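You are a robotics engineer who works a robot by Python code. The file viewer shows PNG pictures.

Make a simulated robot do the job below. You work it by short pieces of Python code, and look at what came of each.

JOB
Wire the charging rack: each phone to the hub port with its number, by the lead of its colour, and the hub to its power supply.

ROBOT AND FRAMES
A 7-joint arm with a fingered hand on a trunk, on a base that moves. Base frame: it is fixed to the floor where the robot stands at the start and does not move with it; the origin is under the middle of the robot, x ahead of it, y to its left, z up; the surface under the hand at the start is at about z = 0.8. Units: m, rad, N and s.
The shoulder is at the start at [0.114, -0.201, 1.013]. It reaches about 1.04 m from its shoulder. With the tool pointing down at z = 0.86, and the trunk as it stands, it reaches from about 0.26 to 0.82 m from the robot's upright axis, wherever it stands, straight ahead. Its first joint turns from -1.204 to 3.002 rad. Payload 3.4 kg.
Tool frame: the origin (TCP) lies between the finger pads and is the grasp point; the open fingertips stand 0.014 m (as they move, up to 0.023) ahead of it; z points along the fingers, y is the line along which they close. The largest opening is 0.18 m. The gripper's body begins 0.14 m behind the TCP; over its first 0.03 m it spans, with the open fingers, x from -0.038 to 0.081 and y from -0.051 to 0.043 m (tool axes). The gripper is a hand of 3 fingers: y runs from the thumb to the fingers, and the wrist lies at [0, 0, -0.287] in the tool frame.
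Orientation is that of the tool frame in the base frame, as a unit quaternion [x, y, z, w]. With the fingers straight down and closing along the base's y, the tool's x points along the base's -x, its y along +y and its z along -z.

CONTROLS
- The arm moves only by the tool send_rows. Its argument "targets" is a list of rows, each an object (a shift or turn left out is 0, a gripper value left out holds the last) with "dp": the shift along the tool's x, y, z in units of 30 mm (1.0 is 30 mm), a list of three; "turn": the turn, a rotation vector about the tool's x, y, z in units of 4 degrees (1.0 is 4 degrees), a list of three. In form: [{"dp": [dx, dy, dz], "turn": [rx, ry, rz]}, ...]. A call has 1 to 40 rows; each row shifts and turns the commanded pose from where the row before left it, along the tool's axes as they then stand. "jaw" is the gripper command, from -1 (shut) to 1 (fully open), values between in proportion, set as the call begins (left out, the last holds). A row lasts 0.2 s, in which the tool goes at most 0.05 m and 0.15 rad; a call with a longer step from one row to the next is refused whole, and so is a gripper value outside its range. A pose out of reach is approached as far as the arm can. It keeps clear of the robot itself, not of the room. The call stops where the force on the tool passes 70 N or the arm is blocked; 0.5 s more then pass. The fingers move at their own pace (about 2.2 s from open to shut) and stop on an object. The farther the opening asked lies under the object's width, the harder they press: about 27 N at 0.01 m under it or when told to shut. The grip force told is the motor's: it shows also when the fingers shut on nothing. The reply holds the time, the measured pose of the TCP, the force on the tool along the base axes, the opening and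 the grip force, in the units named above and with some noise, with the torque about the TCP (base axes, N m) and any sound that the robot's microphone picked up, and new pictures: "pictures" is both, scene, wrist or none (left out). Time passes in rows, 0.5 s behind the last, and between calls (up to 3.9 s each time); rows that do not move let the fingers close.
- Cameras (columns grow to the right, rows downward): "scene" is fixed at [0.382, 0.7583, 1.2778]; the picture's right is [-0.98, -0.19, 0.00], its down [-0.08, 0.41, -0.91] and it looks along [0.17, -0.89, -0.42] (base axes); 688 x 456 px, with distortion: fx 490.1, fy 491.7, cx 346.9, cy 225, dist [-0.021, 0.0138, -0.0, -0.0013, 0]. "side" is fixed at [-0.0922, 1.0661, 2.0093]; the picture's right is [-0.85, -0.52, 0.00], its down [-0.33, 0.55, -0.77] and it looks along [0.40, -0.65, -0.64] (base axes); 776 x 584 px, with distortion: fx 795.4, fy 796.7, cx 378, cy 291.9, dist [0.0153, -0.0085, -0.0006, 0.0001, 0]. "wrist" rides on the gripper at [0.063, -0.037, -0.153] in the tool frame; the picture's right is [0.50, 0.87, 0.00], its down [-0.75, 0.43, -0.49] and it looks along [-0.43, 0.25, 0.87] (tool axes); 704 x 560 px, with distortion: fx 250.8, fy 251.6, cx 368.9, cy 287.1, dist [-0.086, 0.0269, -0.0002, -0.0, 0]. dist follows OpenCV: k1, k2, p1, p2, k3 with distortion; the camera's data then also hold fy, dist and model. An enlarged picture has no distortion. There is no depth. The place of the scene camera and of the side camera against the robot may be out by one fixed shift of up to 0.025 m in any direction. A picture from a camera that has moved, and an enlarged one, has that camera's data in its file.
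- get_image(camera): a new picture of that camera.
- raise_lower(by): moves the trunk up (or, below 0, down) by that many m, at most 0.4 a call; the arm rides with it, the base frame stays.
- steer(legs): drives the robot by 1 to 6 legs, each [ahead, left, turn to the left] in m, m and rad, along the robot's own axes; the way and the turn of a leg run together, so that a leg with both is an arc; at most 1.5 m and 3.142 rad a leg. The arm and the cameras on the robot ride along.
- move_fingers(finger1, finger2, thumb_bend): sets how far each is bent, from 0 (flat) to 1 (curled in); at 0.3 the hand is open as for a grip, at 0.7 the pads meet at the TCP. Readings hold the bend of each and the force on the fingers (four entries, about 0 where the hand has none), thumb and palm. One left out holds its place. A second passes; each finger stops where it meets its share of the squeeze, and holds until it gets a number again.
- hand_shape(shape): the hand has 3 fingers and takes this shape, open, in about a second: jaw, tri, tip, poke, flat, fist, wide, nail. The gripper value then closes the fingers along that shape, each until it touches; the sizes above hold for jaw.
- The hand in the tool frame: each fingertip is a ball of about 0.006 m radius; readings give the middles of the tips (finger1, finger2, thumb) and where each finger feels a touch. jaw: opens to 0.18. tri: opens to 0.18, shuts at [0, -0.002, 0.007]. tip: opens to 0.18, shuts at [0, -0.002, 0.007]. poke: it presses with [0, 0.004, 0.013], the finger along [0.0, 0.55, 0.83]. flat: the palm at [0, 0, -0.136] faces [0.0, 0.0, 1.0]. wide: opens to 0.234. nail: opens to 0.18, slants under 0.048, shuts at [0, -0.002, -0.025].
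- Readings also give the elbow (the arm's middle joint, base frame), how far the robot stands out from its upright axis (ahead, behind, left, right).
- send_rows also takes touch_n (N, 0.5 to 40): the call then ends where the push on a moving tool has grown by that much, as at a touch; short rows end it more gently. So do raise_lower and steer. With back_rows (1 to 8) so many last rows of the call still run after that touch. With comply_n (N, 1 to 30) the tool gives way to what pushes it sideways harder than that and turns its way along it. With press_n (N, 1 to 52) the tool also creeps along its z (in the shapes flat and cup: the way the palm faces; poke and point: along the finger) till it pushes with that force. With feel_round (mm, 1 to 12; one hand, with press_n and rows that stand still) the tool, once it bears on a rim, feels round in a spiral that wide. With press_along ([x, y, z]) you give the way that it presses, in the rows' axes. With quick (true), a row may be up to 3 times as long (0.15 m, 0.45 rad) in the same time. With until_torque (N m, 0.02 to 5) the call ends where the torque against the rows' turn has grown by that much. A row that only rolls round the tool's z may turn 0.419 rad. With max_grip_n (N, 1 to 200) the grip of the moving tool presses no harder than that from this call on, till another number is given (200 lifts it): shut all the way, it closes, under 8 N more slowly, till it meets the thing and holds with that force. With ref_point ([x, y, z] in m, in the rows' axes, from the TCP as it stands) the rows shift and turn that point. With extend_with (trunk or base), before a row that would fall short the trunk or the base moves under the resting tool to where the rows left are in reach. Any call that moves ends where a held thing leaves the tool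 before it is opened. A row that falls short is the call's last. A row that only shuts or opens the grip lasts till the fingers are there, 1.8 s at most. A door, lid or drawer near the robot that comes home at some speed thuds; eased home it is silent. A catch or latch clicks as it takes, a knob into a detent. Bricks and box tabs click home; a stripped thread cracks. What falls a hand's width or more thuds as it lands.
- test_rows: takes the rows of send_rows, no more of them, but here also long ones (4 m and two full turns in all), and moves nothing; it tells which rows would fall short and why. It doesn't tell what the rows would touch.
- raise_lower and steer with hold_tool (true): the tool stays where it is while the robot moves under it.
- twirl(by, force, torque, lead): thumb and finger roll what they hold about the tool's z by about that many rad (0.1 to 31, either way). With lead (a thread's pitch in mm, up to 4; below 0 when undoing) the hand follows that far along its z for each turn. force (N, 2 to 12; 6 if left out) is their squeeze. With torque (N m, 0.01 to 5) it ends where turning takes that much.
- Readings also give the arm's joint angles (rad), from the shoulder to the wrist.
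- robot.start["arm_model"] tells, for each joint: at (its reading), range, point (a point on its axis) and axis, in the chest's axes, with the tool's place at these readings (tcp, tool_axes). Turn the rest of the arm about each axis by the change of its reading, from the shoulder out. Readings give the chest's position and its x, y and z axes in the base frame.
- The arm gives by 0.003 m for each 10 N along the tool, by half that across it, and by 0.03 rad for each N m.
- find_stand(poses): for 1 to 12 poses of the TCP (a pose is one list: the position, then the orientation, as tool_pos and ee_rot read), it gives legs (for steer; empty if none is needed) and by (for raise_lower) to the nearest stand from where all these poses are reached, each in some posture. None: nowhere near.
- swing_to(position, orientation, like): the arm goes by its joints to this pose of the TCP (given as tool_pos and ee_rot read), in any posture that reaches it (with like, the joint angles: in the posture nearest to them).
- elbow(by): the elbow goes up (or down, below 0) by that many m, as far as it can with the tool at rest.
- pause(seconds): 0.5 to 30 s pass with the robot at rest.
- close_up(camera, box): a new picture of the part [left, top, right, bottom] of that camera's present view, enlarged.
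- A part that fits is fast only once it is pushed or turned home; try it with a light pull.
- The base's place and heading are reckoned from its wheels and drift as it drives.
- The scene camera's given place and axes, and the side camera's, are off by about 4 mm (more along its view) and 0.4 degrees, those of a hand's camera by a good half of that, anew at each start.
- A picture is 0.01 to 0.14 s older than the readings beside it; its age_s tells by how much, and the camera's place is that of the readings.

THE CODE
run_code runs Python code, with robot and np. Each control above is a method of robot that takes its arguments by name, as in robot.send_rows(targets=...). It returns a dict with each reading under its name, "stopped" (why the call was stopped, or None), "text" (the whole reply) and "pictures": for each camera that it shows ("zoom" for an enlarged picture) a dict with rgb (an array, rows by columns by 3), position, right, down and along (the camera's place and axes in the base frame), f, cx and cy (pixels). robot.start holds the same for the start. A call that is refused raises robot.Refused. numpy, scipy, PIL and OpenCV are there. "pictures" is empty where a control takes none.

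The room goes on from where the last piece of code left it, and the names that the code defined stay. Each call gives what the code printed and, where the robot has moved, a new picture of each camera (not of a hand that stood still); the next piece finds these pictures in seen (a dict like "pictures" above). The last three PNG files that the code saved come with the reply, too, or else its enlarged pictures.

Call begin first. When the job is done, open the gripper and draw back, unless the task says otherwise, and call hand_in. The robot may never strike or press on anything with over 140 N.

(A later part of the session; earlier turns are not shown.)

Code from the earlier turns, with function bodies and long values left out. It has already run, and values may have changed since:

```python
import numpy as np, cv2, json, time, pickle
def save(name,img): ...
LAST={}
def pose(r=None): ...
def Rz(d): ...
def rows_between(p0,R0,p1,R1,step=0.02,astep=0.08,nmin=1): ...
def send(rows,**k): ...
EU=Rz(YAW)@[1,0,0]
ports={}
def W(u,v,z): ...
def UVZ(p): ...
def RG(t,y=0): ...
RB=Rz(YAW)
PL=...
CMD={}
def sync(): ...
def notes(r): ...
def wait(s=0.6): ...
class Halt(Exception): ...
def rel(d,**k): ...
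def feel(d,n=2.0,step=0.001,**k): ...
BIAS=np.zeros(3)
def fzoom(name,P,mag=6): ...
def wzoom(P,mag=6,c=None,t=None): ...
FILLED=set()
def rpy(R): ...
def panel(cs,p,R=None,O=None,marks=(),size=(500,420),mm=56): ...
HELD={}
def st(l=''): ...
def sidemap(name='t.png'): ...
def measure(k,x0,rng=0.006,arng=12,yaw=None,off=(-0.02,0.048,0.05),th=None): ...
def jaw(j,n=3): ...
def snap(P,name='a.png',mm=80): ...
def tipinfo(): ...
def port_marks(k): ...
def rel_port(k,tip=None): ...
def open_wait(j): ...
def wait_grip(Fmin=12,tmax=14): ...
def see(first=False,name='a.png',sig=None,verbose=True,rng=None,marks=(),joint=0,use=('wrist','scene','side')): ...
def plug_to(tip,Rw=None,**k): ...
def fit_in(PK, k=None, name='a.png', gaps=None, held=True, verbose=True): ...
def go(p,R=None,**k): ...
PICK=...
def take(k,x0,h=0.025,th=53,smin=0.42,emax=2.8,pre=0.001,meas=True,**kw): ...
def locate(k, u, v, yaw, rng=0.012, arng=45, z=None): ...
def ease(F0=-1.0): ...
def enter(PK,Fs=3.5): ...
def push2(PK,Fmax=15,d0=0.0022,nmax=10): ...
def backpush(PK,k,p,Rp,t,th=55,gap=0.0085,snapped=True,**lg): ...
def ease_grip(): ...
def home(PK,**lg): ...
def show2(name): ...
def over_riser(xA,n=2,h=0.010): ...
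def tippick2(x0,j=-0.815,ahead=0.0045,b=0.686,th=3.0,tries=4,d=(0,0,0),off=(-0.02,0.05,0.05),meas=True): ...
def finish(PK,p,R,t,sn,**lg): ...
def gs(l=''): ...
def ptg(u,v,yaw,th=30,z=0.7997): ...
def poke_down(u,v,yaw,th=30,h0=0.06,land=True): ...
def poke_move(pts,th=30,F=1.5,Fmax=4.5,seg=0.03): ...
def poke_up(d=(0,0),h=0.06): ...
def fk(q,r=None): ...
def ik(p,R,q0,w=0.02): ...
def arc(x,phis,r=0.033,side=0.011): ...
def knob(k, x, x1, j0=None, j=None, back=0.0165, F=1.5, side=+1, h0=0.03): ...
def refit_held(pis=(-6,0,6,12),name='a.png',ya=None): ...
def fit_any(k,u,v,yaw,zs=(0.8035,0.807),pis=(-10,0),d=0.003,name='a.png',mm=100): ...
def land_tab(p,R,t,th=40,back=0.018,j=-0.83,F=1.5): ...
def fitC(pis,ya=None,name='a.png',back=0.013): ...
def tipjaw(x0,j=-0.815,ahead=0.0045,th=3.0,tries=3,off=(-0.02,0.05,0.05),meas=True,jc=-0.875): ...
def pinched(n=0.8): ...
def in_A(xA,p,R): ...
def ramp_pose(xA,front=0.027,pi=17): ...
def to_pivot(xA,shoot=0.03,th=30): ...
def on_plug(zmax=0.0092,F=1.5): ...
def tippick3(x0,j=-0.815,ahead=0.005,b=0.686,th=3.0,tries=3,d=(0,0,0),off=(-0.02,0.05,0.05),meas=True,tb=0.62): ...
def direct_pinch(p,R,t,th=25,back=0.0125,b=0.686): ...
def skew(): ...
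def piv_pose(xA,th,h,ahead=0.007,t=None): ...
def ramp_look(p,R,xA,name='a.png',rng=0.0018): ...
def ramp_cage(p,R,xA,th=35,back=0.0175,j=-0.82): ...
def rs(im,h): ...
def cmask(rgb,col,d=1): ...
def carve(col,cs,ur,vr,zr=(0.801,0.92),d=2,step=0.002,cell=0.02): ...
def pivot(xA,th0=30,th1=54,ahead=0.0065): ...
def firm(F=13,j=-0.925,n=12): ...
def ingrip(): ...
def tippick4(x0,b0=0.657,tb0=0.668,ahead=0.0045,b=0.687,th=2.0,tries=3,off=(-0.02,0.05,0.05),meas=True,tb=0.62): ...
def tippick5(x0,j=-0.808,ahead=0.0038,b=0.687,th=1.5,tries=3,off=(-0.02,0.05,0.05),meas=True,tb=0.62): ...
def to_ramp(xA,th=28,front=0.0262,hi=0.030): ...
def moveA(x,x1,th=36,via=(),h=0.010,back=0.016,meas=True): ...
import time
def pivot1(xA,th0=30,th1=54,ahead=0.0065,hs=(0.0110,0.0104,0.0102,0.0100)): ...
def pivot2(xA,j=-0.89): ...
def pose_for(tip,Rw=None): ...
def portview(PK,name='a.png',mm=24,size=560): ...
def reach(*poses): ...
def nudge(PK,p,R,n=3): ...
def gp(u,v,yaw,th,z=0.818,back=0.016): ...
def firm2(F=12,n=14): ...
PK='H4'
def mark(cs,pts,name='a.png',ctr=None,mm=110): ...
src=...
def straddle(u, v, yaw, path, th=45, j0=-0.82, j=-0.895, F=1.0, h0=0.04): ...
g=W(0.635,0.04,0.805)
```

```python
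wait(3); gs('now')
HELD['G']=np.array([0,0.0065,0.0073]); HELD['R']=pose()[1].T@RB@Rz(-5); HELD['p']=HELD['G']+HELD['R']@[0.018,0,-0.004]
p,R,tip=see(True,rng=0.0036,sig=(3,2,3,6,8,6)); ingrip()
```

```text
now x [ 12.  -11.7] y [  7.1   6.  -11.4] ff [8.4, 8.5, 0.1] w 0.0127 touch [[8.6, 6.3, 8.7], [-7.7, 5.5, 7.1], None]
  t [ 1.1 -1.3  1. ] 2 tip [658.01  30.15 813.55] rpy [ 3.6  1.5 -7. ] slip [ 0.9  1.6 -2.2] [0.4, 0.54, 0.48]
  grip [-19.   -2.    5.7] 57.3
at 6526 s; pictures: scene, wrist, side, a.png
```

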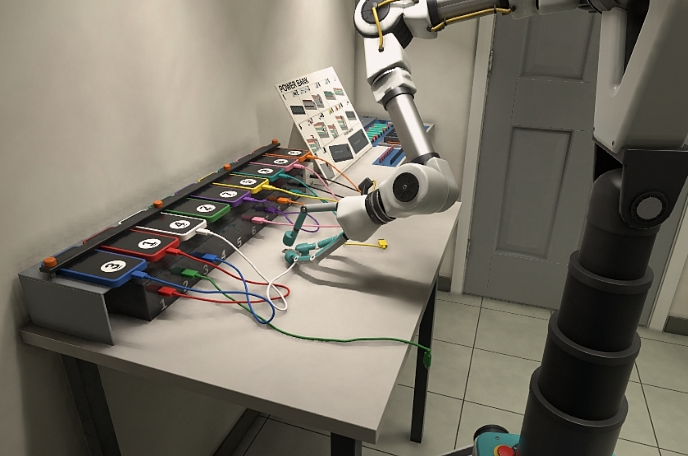

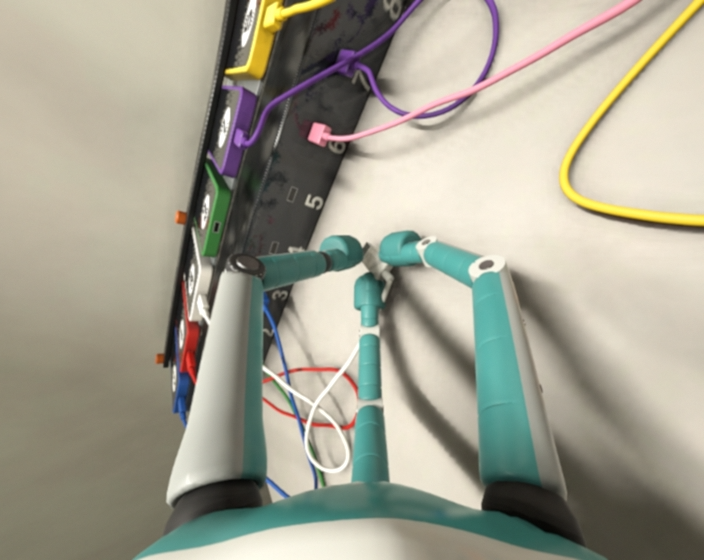

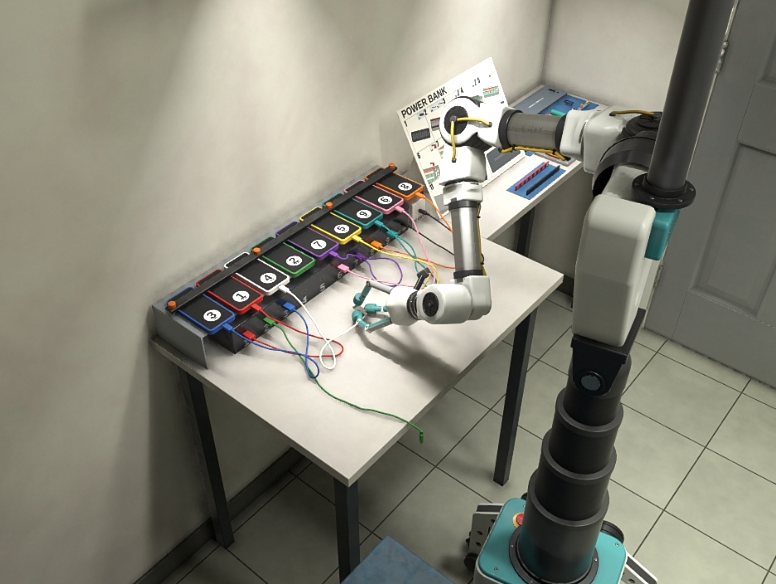

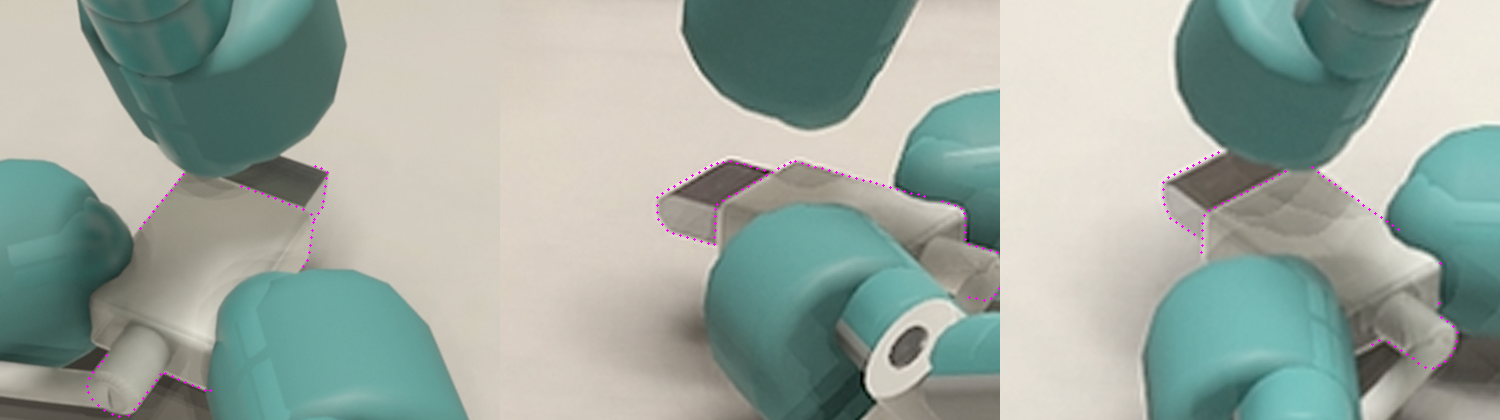

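```python
try:
    plug_to(W(0.70,0.05,0.835),step=0.005,w=0); pinched()
    plug_to(ports[PK]-0.035*EU,step=0.005); pinched(); wait_grip(13,12); gs('near')
    p,R,tip=see(True,marks=[port_marks(PK)],rng=0.003); ingrip()
    p,R,t=enter(PK); e=rel_port(PK,p); a=rpy(R)
    if e[0]>-PL['A']['sl']+1.1 and max(abs(a[1]),abs(a[2]))<5.5:
        sn=push2(PK,Fmax=15); p,R,t,img=fit_in(PK); ingrip(); gs('in')
except Halt as e: print('HALT',e)
```

```text
grip [13.0, 13.0] after 3 s
near x [ 10.8 -12.5] y [  6.2   6.7 -11.4] ff [13.0, 13.0, 0.0] w 0.0127 touch [[8.4, 6.1, 7.4], [-7.7, 7.4, 7.3], None]
  t [0.1 0.3 0.7] 2 tip [724.37  90.02 841.63] rpy [-3.3  0.1  0.1] slip [ 0.6 -1.5  0.9] [0.36, 0.44, 0.39]
  grip [-19.6  -0.8   4.7] 57.3
  t [0.5 0.4 0.7] 2 tip [747.98  88.35 839.16] rpy [-0.4  0.1 -0.8] slip [-0.3 -0.6  0.8] [0.36, 0.42, 0.47]
  approach [-4.39  0.17  0.06] tries 1
  t [0.6 0.6 0.7] 2 tip [754.86  87.42 838.67] rpy [-0.3  0.2  0.5] slip [ 0.5 -0.3 -0.6] [0.41, 0.41, 0.44]
  before [-3.85  0.22 -0.63]
  approach [-5.16 -1.6   1.08] tries 4
  creep [(-2.4, -0.6, 0.4, 0.2), (-1.2, 0.3, 0.2, 0.4), (-0.2, 1.0, 0.3, -0.0), (0.2, 1.4, 1.0, -0.2), (1.3, 1.3, 1.0, -1.7), (1.3, 0.4, 0.7, -2.8), (2.9, 0.2, 0.5, -2.7), (3.3, -0.1, 0.3, -3.8)]
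  crept p [729.9  86.8 852.8] F [-3.8 -0.6  0.5] b [0.67, 0.67, 0.67] ff [18.0, 17.3, 0.1] touch [[7.8, 6.4, 6.8], [-7.4, 7.2, 7.0], None]
  in H4 front [-6.73  0.66 -0.04] rpy [ 0.1  0.6 -1.9] [0.42, 0.5, 0.49] t [-0.2  1.5  1.1]
!! heard: snap
  push [(-5.9, -5.4, 0.0), (-4.1, -6.9, 0.0), (-3.9, -9.3, 0.0), (-2.9, -11.1, 0.1), (2.0, -8.3, 0.1), (2.3, -9.3, 0.5), (2.1, -14.6, 2.6)] SNAP
  end p [738.8  87.6 852.2] F [-13.4  -1.8   1.8] b [0.67, 0.67, 0.67] ff [20.2, 17.8, 2.6] touch [[9.4, 6.2, 8.2], [-7.2, 7.1, 7.3], [-1.9, -12.9, 13.8]]
  in H4 front [ 0.78 -0.08 -0.34] rpy [ 0.7 -0.2 -1.4] [0.47, 0.55, 0.53] t [ 0.1 -0.2  0.1]
  grip [-18.   -0.2   4. ] 57.1
in x [ 12.1 -10.1] y [  7.4   6.8 -12.1] ff [20.2, 17.8, 2.6] w 0.0135 touch [[9.4, 6.2, 8.2], [-7.2, 7.1, 7.3], [-1.9, -12.9, 13.8]]
at 6557 s; pictures: scene, wrist, side, a.png
```

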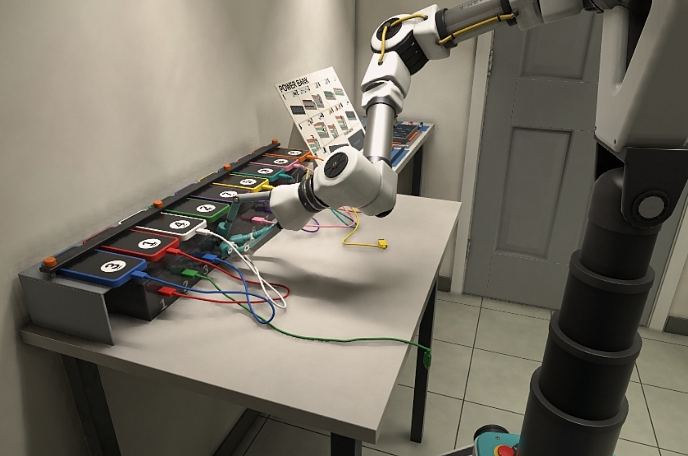

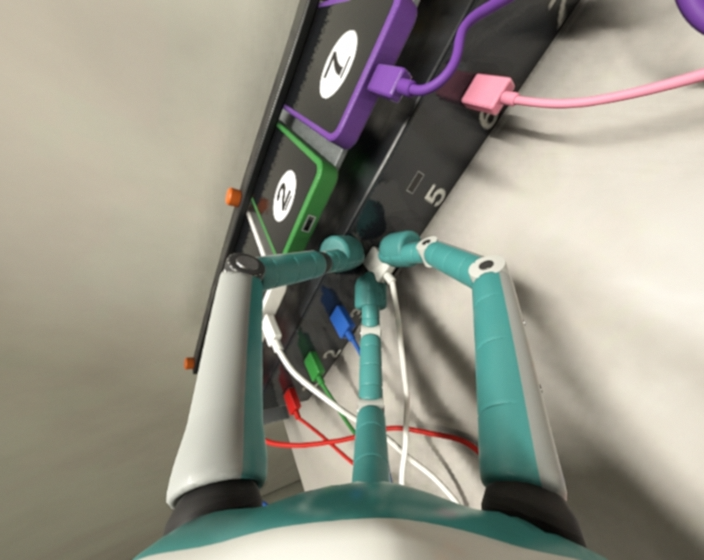

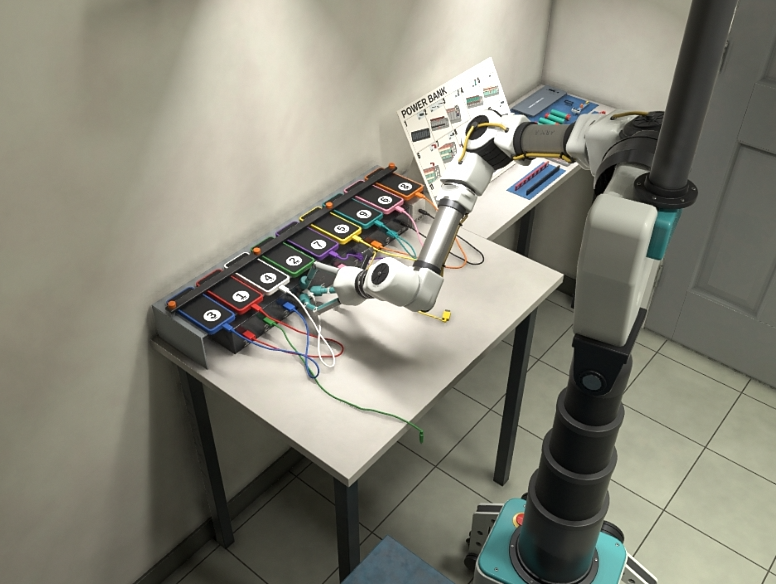

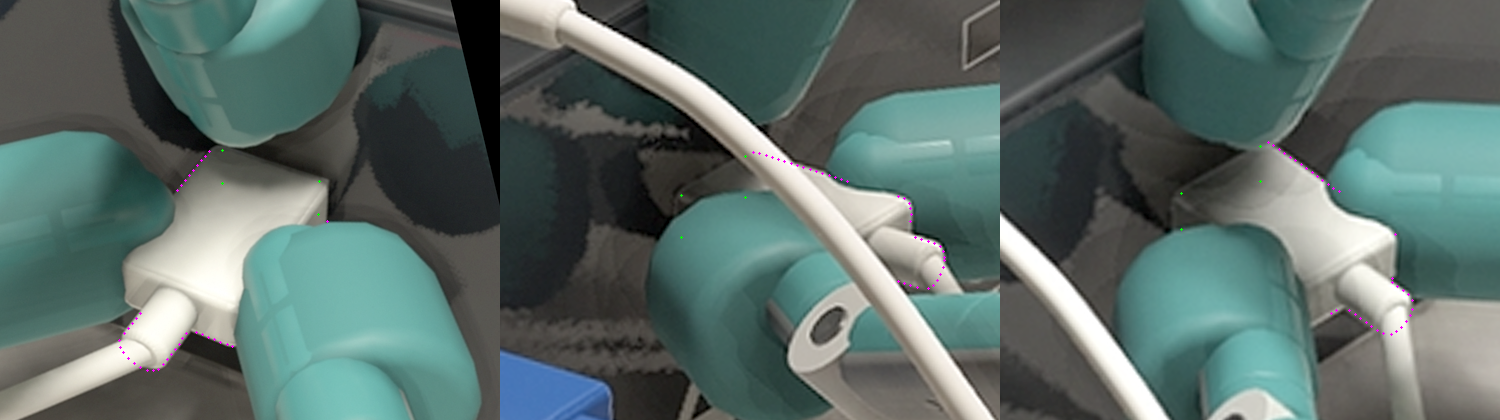

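```python
try:
    ease_grip(); ok=open_wait(-0.775); st('  opened'); sync()
    if min(LAST['finger forces'][:2])>1.5: raise Halt('still holding')
    HELD.clear()
    send(rows_between(CMD['p'],CMD['R'],CMD['p']+W(-0.004,0,0.002),CMD['R'],0.001,0.05),jaw=-0.735); sync(); st('  back')
    rel(W(-0.006,0,0.014),step=0.003,w=0,lrn=False,soft=True); rel(W(-0.035,-0.015,0.03),step=0.006,w=0,touch_n=4); rel(W(0,0.0,0.04),step=0.01,touch_n=4)
    p,R,t,img=fit_in(PK,'A',held=False,gaps=np.arange(-0.4,5,0.6))
except Halt as e: print('HALT',e)
```

```text
opened p [734.5  88.1 852.8] F [-4.4 -0.8 -1. ] b [0.66, 0.66, 0.65] ff [1.2, 0.7, 4.8] touch [[7.9, 8.3, 6.5], [-7.7, 9.5, 6.6], [-1.1, -19.0, 14.0]]
  back p [734.1  87.1 854.3] F [-5.8  0.1 -2.1] b [0.65, 0.65, 0.65] ff [0.1, 0.0, 5.5] touch [None, None, [-0.7, -18.7, 14.2]]
  in H4 front [-0.09  0.23 -0.35] rpy [-0.8 -3.8 -2.6] [0.51, 0.55, 0.56] t [ 0.5  0.1 -0.4]
at 6577 s; pictures: scene, wrist, side, a.png
```

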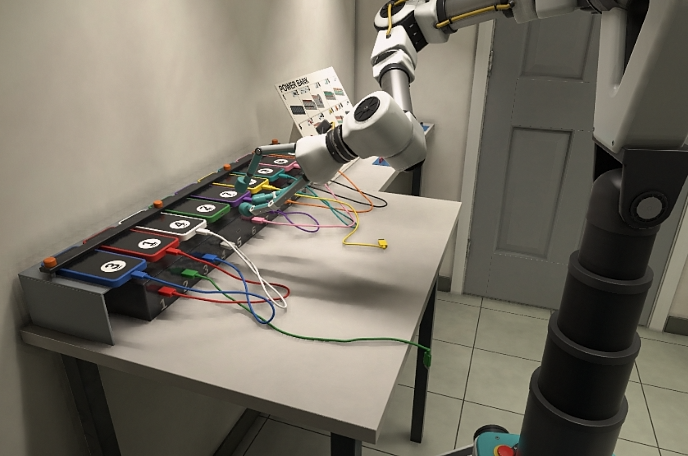

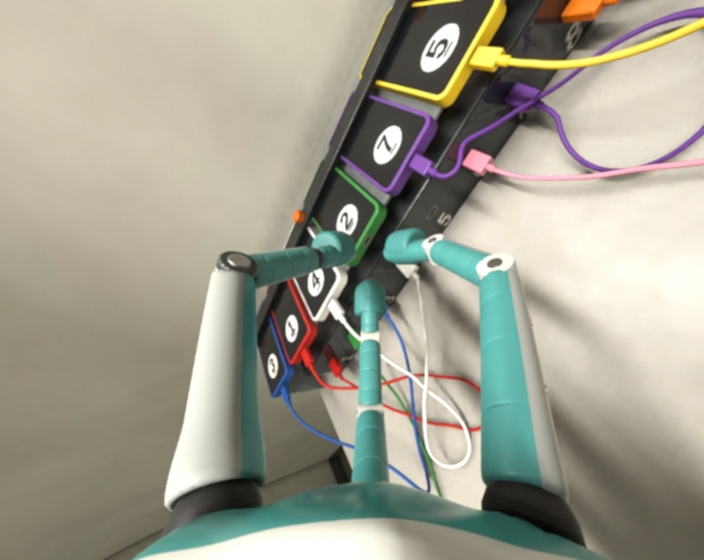

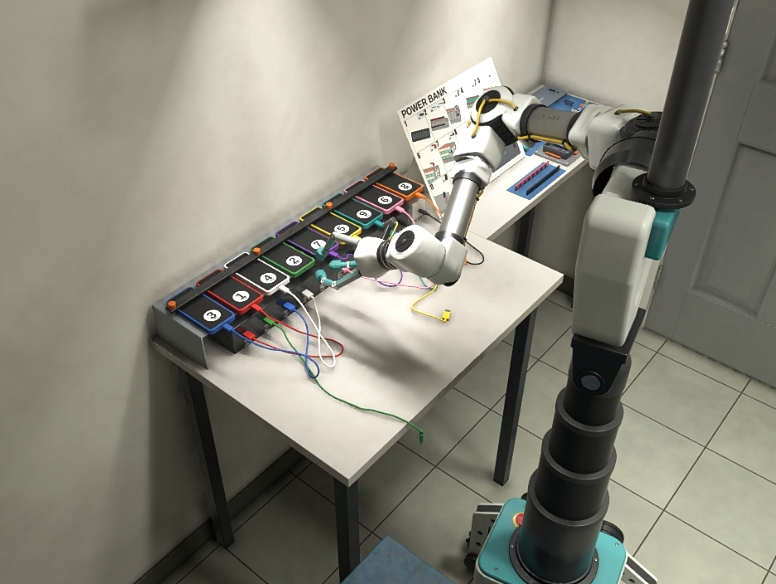

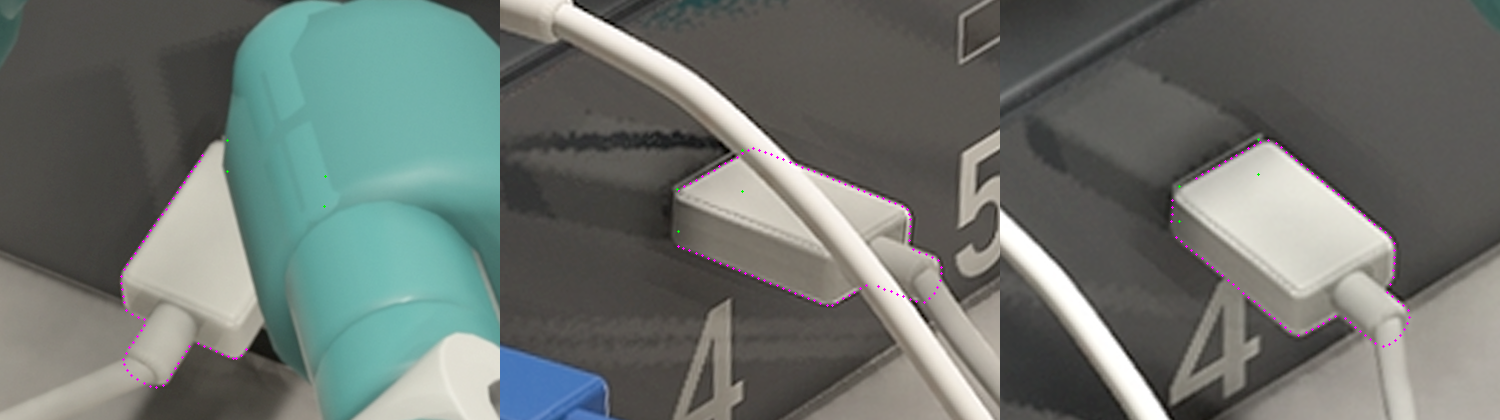

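```python
FILLED.add('H4')
try:
    p,R,t=backpush(PK,'A',p,R,t,gap=0.0075,back=(-0.03,-0.015,0.03),up=0.04)
except Halt as e: print('HALT',e)
```

```text
astride [ 0.3  0.4 -1.3]
  narrowed x [10.  -9.8] h [39.  38.5] p [724.9  88.9 847.5] F [-1.3 -0.4 -0.1] b [0.68, 0.68, 0.68] ff [1.1, 0.0, 0.0] touch [[8.6, 2.1, 11.9], None, None]
  push (u,v,z,F,x) [(-30.8, 3.0, -2.8, -2.3, 9.7), (-29.9, 0.1, -1.9, -4.6, 9.9), (-29.9, 0.3, -1.3, -6.9, 9.9), (-28.8, -0.4, -1.6, -9.3, 10.1), (-28.6, -0.4, 0.4, -11.6, 10.1)] SNAP
  end p [726.8  86.6 848.9] F [-11.6  -1.8  -0.1] b [0.68, 0.68, 0.68] ff [11.3, 1.1, 0.0] touch [[9.5, 3.8, 10.6], [-6.1, 2.5, 11.8], None]
  open p [726.8  86.8 848.4] F [-0.2 -0.1 -0. ] b [0.66, 0.66, 0.66] ff [0.0, 0.1, 0.1] touch []
  in H4 front [0.3  0.15 0.03] rpy [-1.8  1.8 -0.6] [0.51, 0.54, 0.6] t [0.9 1.5 0.8]
  SEATED H4
at 6606 s; pictures: scene, wrist, side, a.png
```

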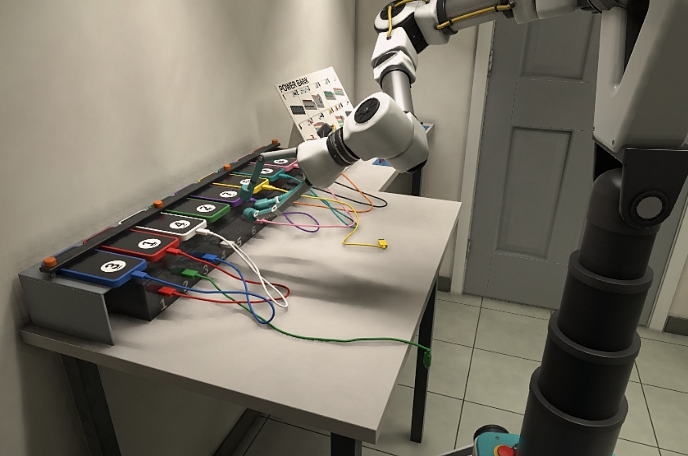

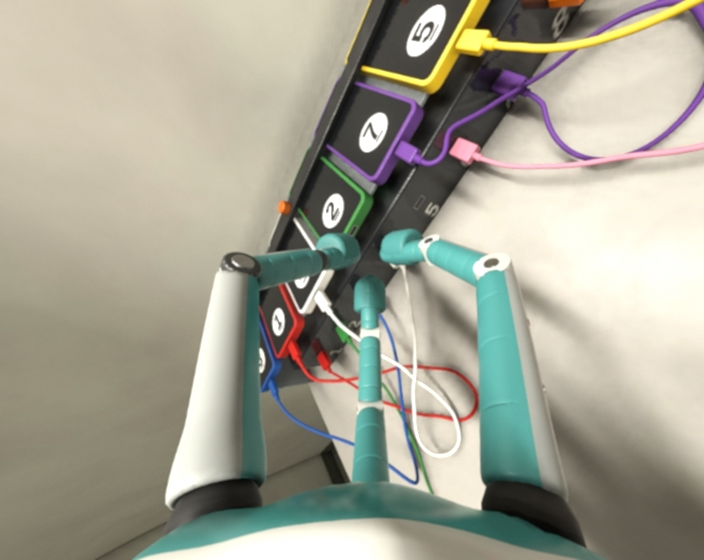

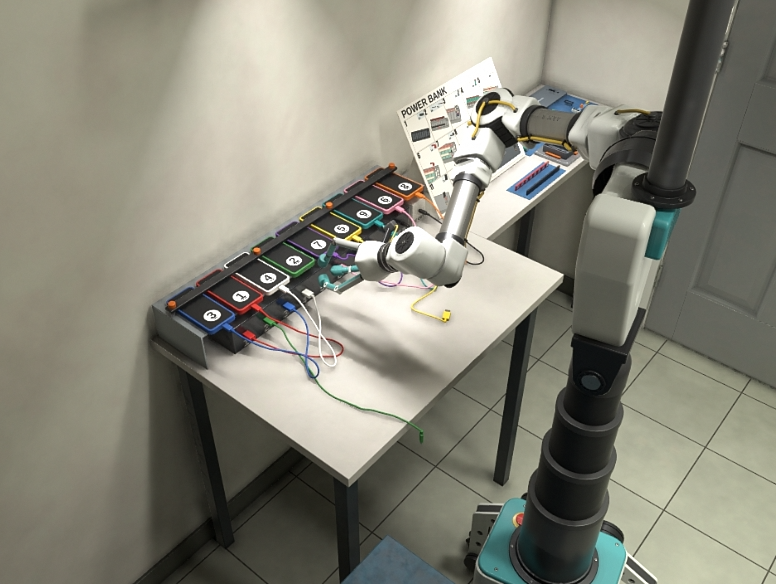

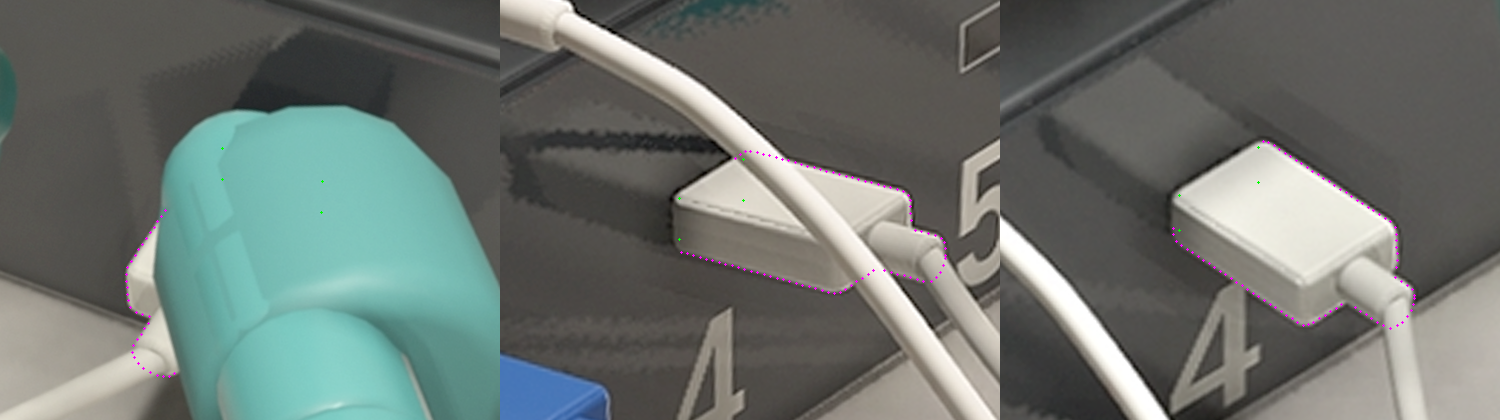

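```python
go(W(0.66,-0.05,1.02),RG(25,0),step=0.015); sidemap('t.png')
g=W(0.35,0.21,0.785)
im=[fzoom('scene',g,5)['rgb'],fzoom('side',g,6)['rgb']]
save('a.png',np.hstack([cv2.resize(im[0],(750,500)),cv2.resize(im[1],(665,500))])); print(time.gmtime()[3:5])
```

```text
(8, 1)
at 6610 s; pictures: scene, wrist, side, t.png, a.png
```

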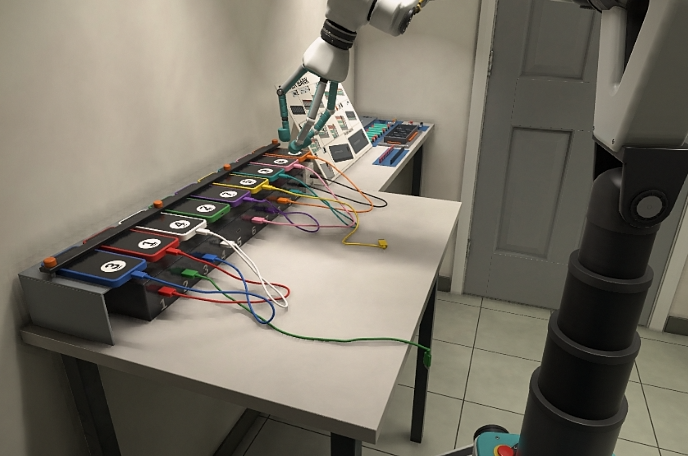

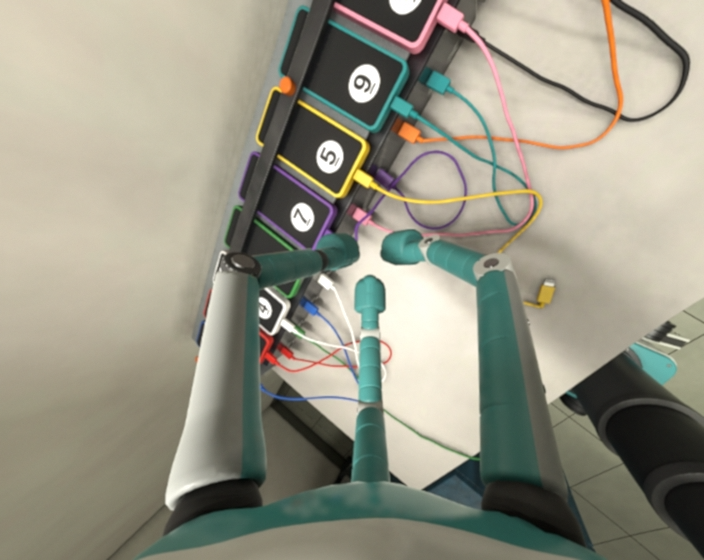

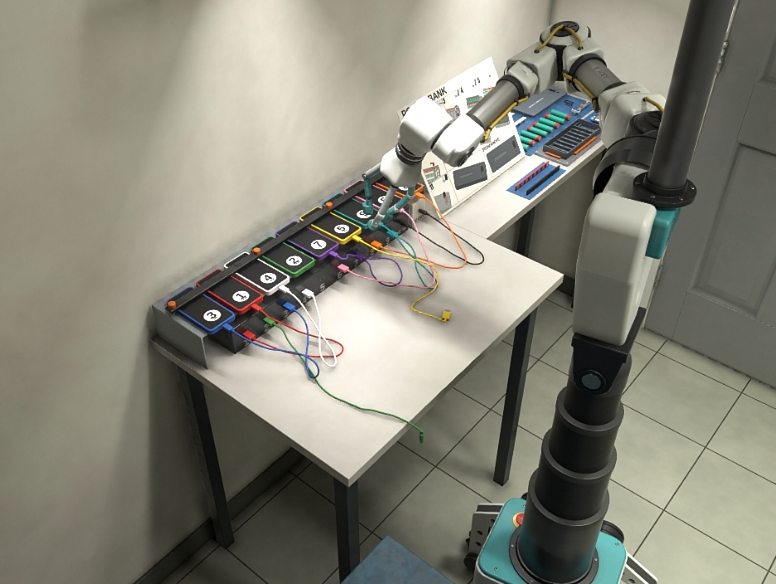

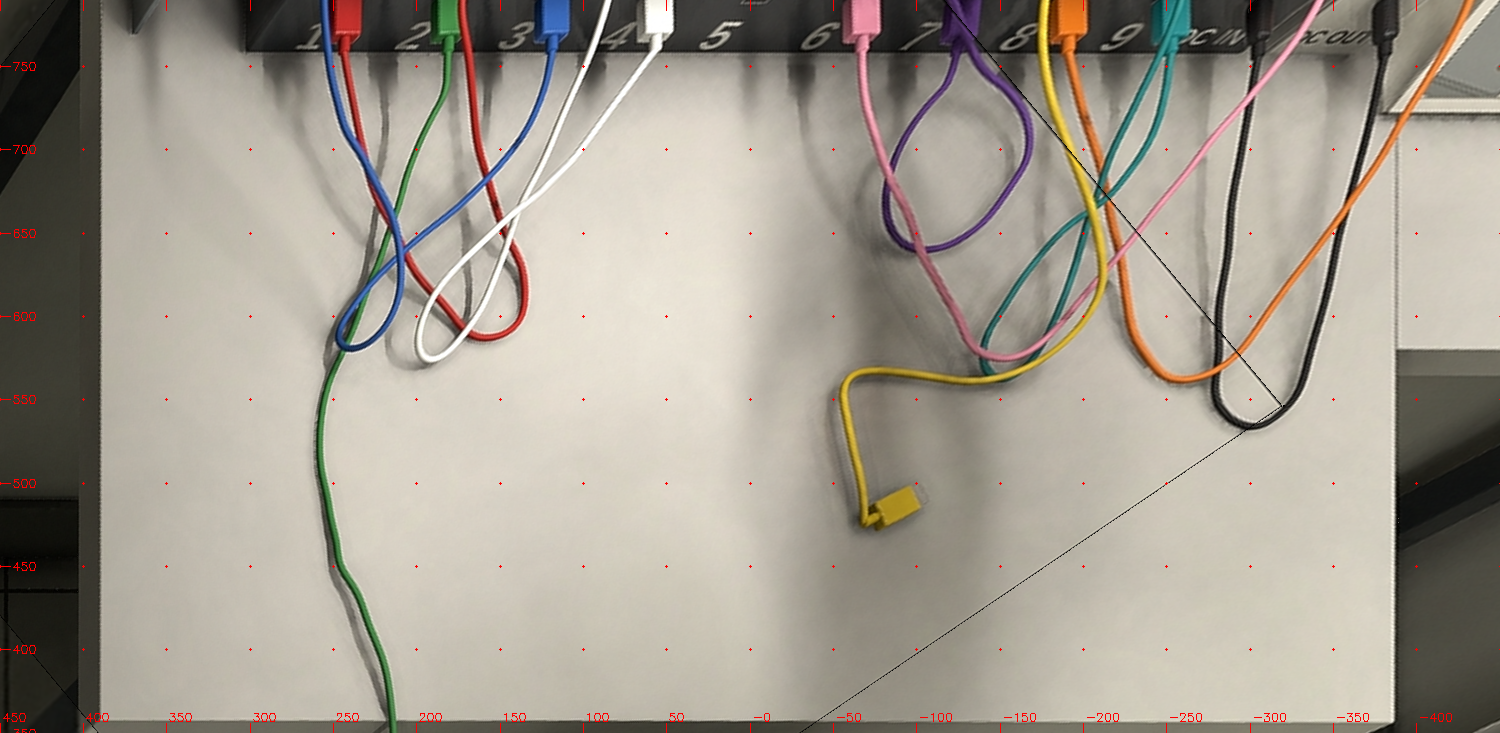

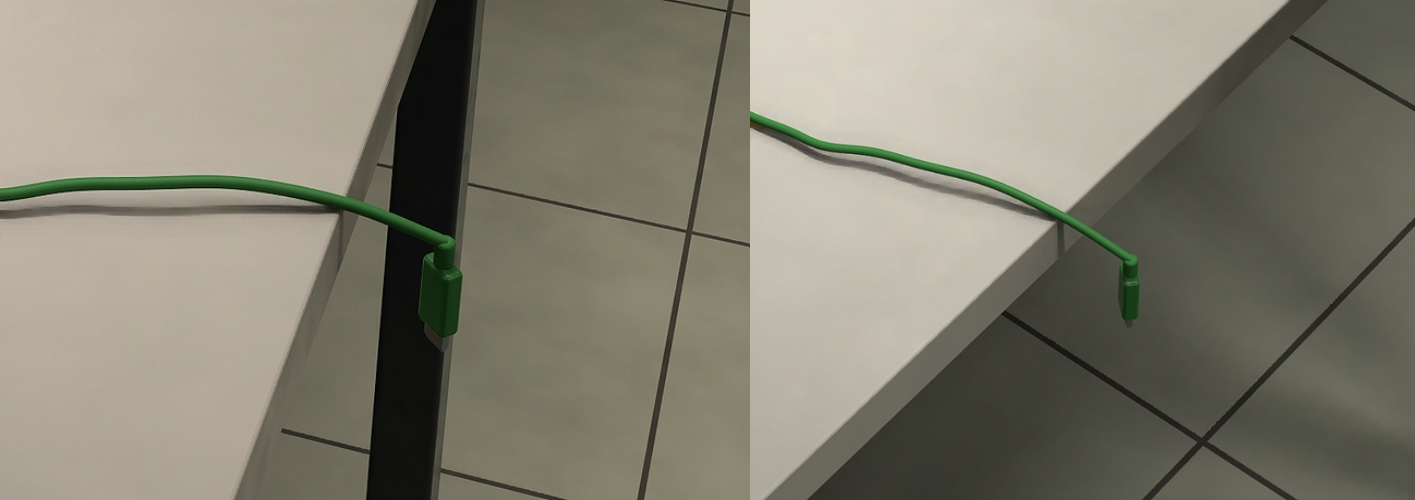

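```python
import time
sidemap('t.png')
P=W(0.35,0.21,0.79)
save('a.png',panel([fzoom('scene',P,4),fzoom('side',P,6)],P,mm=200))
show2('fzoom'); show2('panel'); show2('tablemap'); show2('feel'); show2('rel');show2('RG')
```

```text
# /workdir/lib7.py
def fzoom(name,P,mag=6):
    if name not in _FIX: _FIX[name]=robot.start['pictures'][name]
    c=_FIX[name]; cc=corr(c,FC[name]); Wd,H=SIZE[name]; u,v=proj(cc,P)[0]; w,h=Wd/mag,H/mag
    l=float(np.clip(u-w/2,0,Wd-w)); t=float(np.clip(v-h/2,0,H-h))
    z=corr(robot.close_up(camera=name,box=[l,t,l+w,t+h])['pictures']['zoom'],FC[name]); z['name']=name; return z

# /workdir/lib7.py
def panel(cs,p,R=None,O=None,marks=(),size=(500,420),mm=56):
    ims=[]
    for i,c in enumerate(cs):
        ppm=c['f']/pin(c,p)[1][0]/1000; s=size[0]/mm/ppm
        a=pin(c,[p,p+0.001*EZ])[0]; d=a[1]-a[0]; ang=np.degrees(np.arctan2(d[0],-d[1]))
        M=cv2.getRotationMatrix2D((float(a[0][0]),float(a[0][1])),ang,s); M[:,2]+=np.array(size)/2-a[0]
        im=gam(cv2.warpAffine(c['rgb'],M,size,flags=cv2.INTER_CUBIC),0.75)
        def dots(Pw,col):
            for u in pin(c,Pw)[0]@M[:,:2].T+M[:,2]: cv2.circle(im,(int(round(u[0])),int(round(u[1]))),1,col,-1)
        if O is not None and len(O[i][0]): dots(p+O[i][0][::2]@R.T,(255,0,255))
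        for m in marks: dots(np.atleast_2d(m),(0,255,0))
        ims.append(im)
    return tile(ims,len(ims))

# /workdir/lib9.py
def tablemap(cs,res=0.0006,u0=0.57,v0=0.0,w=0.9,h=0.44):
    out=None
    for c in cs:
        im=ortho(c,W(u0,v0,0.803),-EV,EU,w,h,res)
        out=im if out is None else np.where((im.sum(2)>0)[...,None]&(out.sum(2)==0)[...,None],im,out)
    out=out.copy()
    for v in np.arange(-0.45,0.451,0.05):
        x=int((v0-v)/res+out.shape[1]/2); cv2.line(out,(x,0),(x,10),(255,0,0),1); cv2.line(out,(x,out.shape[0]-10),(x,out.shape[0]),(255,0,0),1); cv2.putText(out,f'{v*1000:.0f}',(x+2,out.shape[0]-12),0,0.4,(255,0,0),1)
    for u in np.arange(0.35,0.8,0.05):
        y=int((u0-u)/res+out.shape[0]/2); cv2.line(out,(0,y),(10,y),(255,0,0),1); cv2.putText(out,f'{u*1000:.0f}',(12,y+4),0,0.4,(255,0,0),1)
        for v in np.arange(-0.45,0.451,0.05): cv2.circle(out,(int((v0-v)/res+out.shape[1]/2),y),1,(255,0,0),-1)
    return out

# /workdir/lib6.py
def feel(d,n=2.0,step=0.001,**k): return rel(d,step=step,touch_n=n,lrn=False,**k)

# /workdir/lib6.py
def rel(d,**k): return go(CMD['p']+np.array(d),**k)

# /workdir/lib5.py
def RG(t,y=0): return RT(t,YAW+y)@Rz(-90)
at 6610 s; pictures: t.png, a.png
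```

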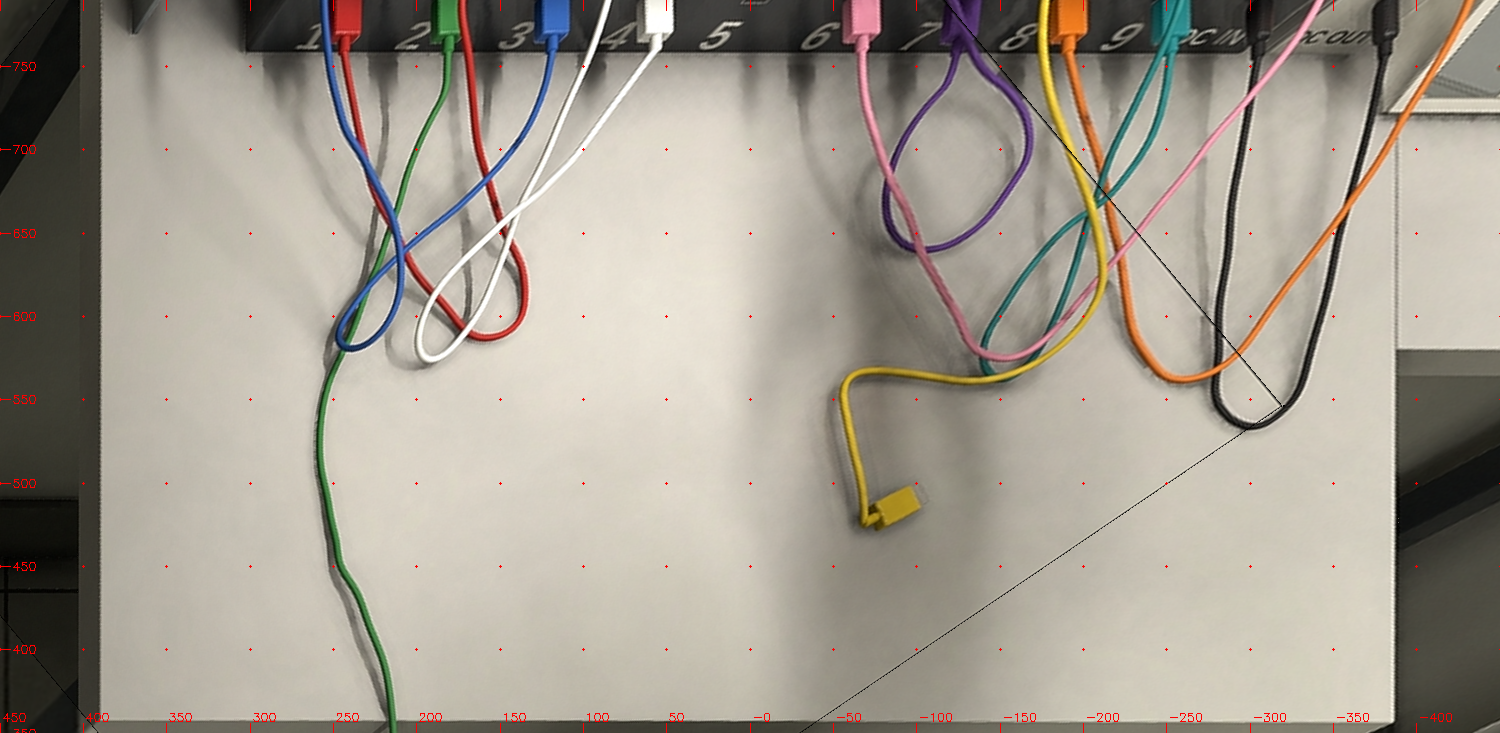

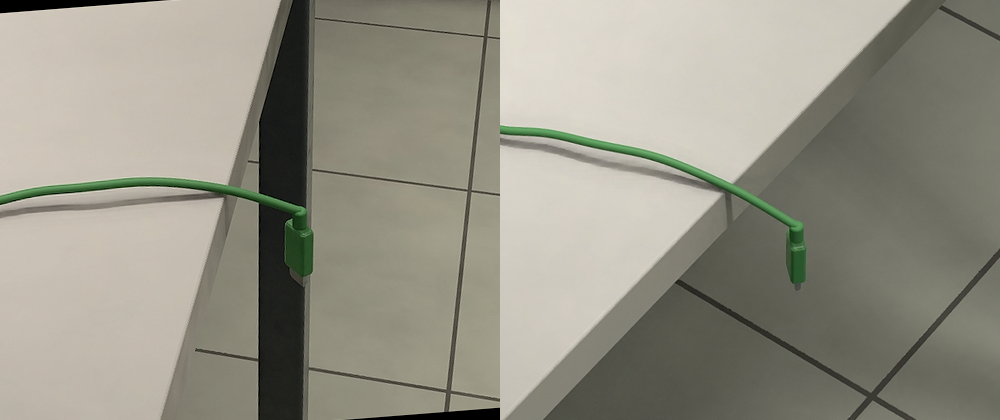

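```python
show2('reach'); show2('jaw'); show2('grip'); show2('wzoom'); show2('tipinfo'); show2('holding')
G=np.array([0,0.0062,0.007])
def tg(u,v,yaw,th,z=0.807):
    R=RG(th,yaw); return W(u,v,z)-BIAS-R@G,R
for th in (0,15,30):
    for y in (20,):
        print(th,y,reach(tg(0.40,0.222,y,th,0.87),tg(0.40,0.222,y,th),tg(0.40,0.222,y,th,0.87),tg(0.50,0.12,y+70,th,0.87),tg(0.52,0.14,y+90,th,0.81)))
```

```text
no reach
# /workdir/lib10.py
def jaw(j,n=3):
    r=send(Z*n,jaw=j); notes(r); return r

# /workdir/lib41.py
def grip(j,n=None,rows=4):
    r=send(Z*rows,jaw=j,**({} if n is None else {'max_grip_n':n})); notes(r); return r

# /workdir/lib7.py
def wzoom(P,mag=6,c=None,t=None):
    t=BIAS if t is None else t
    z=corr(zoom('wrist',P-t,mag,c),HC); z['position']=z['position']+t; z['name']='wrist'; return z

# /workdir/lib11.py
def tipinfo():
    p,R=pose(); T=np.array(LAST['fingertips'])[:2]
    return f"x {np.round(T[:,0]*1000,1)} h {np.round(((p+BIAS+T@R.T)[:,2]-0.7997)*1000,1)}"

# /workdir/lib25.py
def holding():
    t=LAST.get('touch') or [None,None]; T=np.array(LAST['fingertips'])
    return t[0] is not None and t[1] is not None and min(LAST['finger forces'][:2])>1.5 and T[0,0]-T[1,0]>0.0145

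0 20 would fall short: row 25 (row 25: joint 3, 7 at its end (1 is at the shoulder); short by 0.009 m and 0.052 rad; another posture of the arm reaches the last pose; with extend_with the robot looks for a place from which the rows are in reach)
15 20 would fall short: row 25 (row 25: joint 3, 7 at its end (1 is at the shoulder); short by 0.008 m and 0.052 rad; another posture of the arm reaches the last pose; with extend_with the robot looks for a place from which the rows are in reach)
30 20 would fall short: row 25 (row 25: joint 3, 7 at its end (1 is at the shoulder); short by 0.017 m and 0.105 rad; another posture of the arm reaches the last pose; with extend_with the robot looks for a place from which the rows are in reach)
at 6610 s; pictures: scene, wrist, side
```

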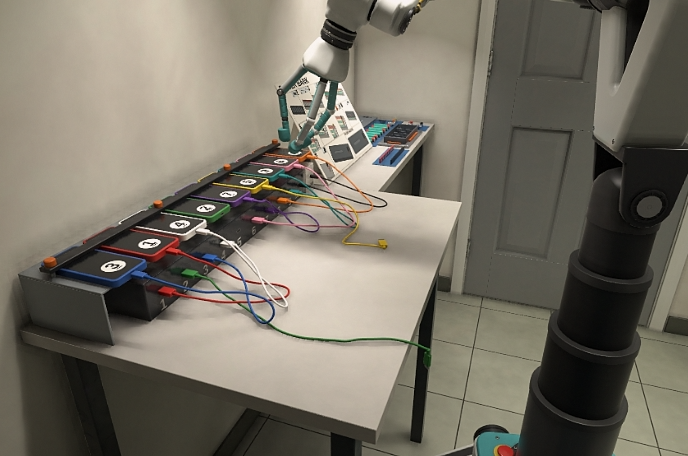

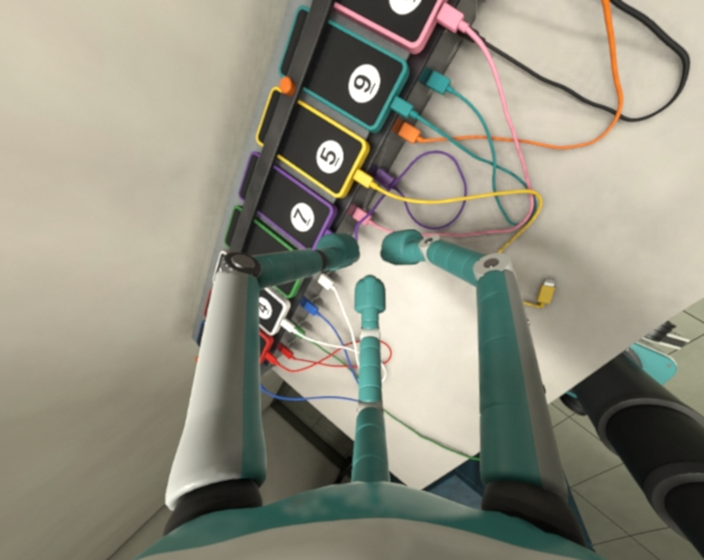

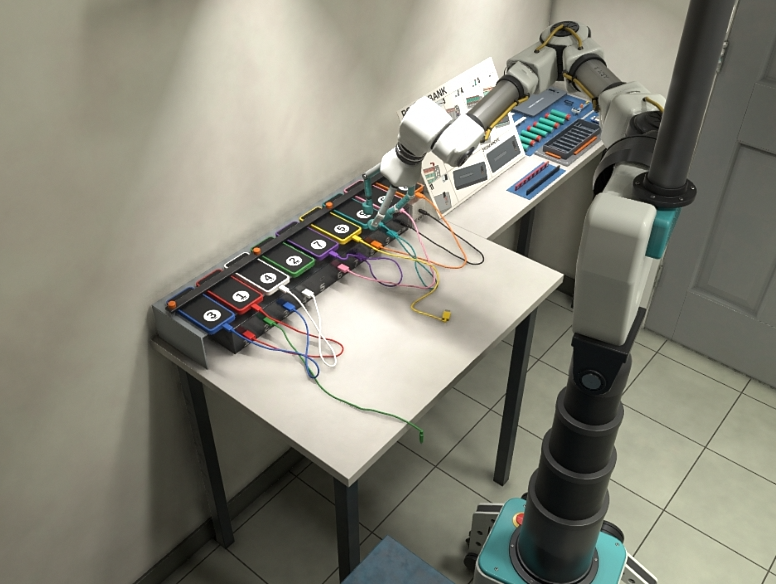

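```python
for th in (0,20):
    for y1 in (70,80,90):
        print(th,y1,reach(tg(0.40,0.222,20,th,0.87),tg(0.40,0.222,20,th),tg(0.40,0.222,20,th,0.87),tg(0.50,0.10,y1,th,0.87),tg(0.52,0.14,y1,th,0.81))[:110])
for y in (-130,-160):
    print(y,reach(tg(0.5,0.1,-80,0,0.9),tg(0.40,0.222,y,0,0.87),tg(0.40,0.222,y,0))[:150])
print(np.round(LAST['joints'],2) if 'joints' in LAST else LAST.keys())
```

```text
0 70 every row is in reach
0 80 every row is in reach
0 90 every row is in reach
20 70 every row is in reach
20 80 every row is in reach
20 90 every row is in reach
-130 every row is in reach
-160 every row is in reach
dict_keys(['stopped', 'text', 't', 'tool_pos', 'ee_rot', 'force', 'mean force', 'moment', 'grip_width', 'grasp_force', 'shape', 'bend', 'finger forces', 'fingertips', 'joint angles', 'elbow', 'trunk travel left (down, up)', 'robot x, y, heading', 'stands out', 'chest position', 'chest axes', 'pictures'])
at 6610 s; pictures: scene, wrist, side
```

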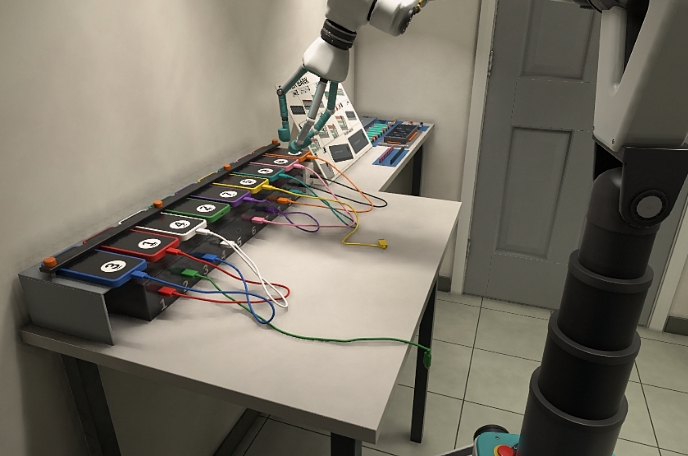

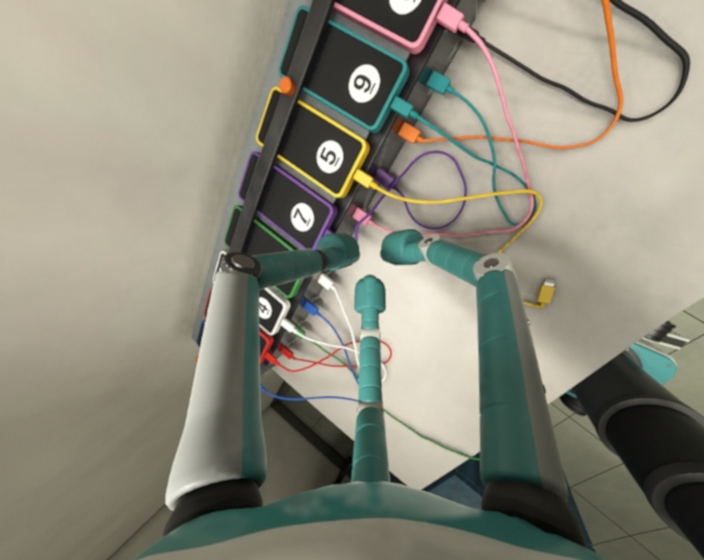

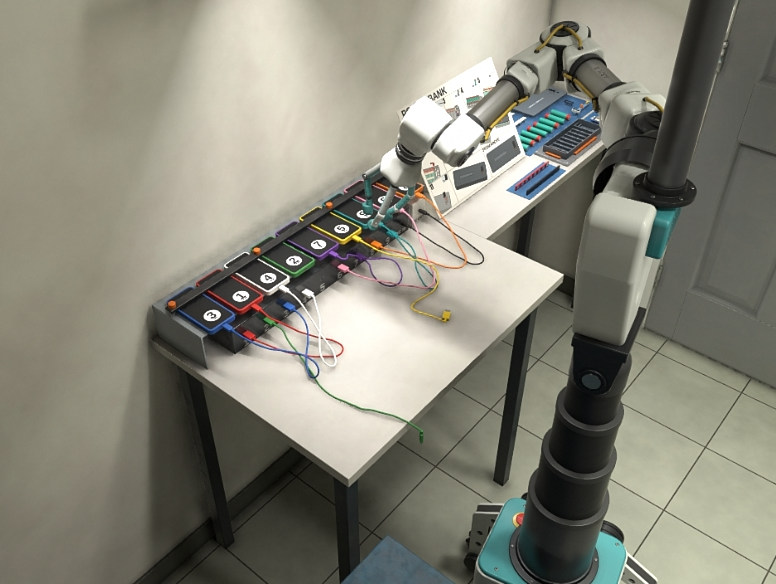

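```python
HELD.clear(); PK='green'
go(*tg(0.55,0.08,-80,0,0.92),w=0)
go(*tg(0.40,0.222,-160,0,0.85))
st('hover'); print(np.round(LAST['joint angles'],2))
P=W(0.40,0.222,0.808)
cs=[wzoom(P,4),fzoom('scene',P,5),fzoom('side',P,6)]
save('a.png',panel(cs,P,mm=120,marks=[P]))
```

```text
hover p [392.5 219.9 857.7] F [-0.3  0.2  0.2] b [0.66, 0.66, 0.66] ff [0.0, 0.0, 0.0] touch []
[ 1.15  0.2  -1.7   2.06  1.1  -1.59  1.74]
at 6620 s; pictures: scene, wrist, side, a.png
```

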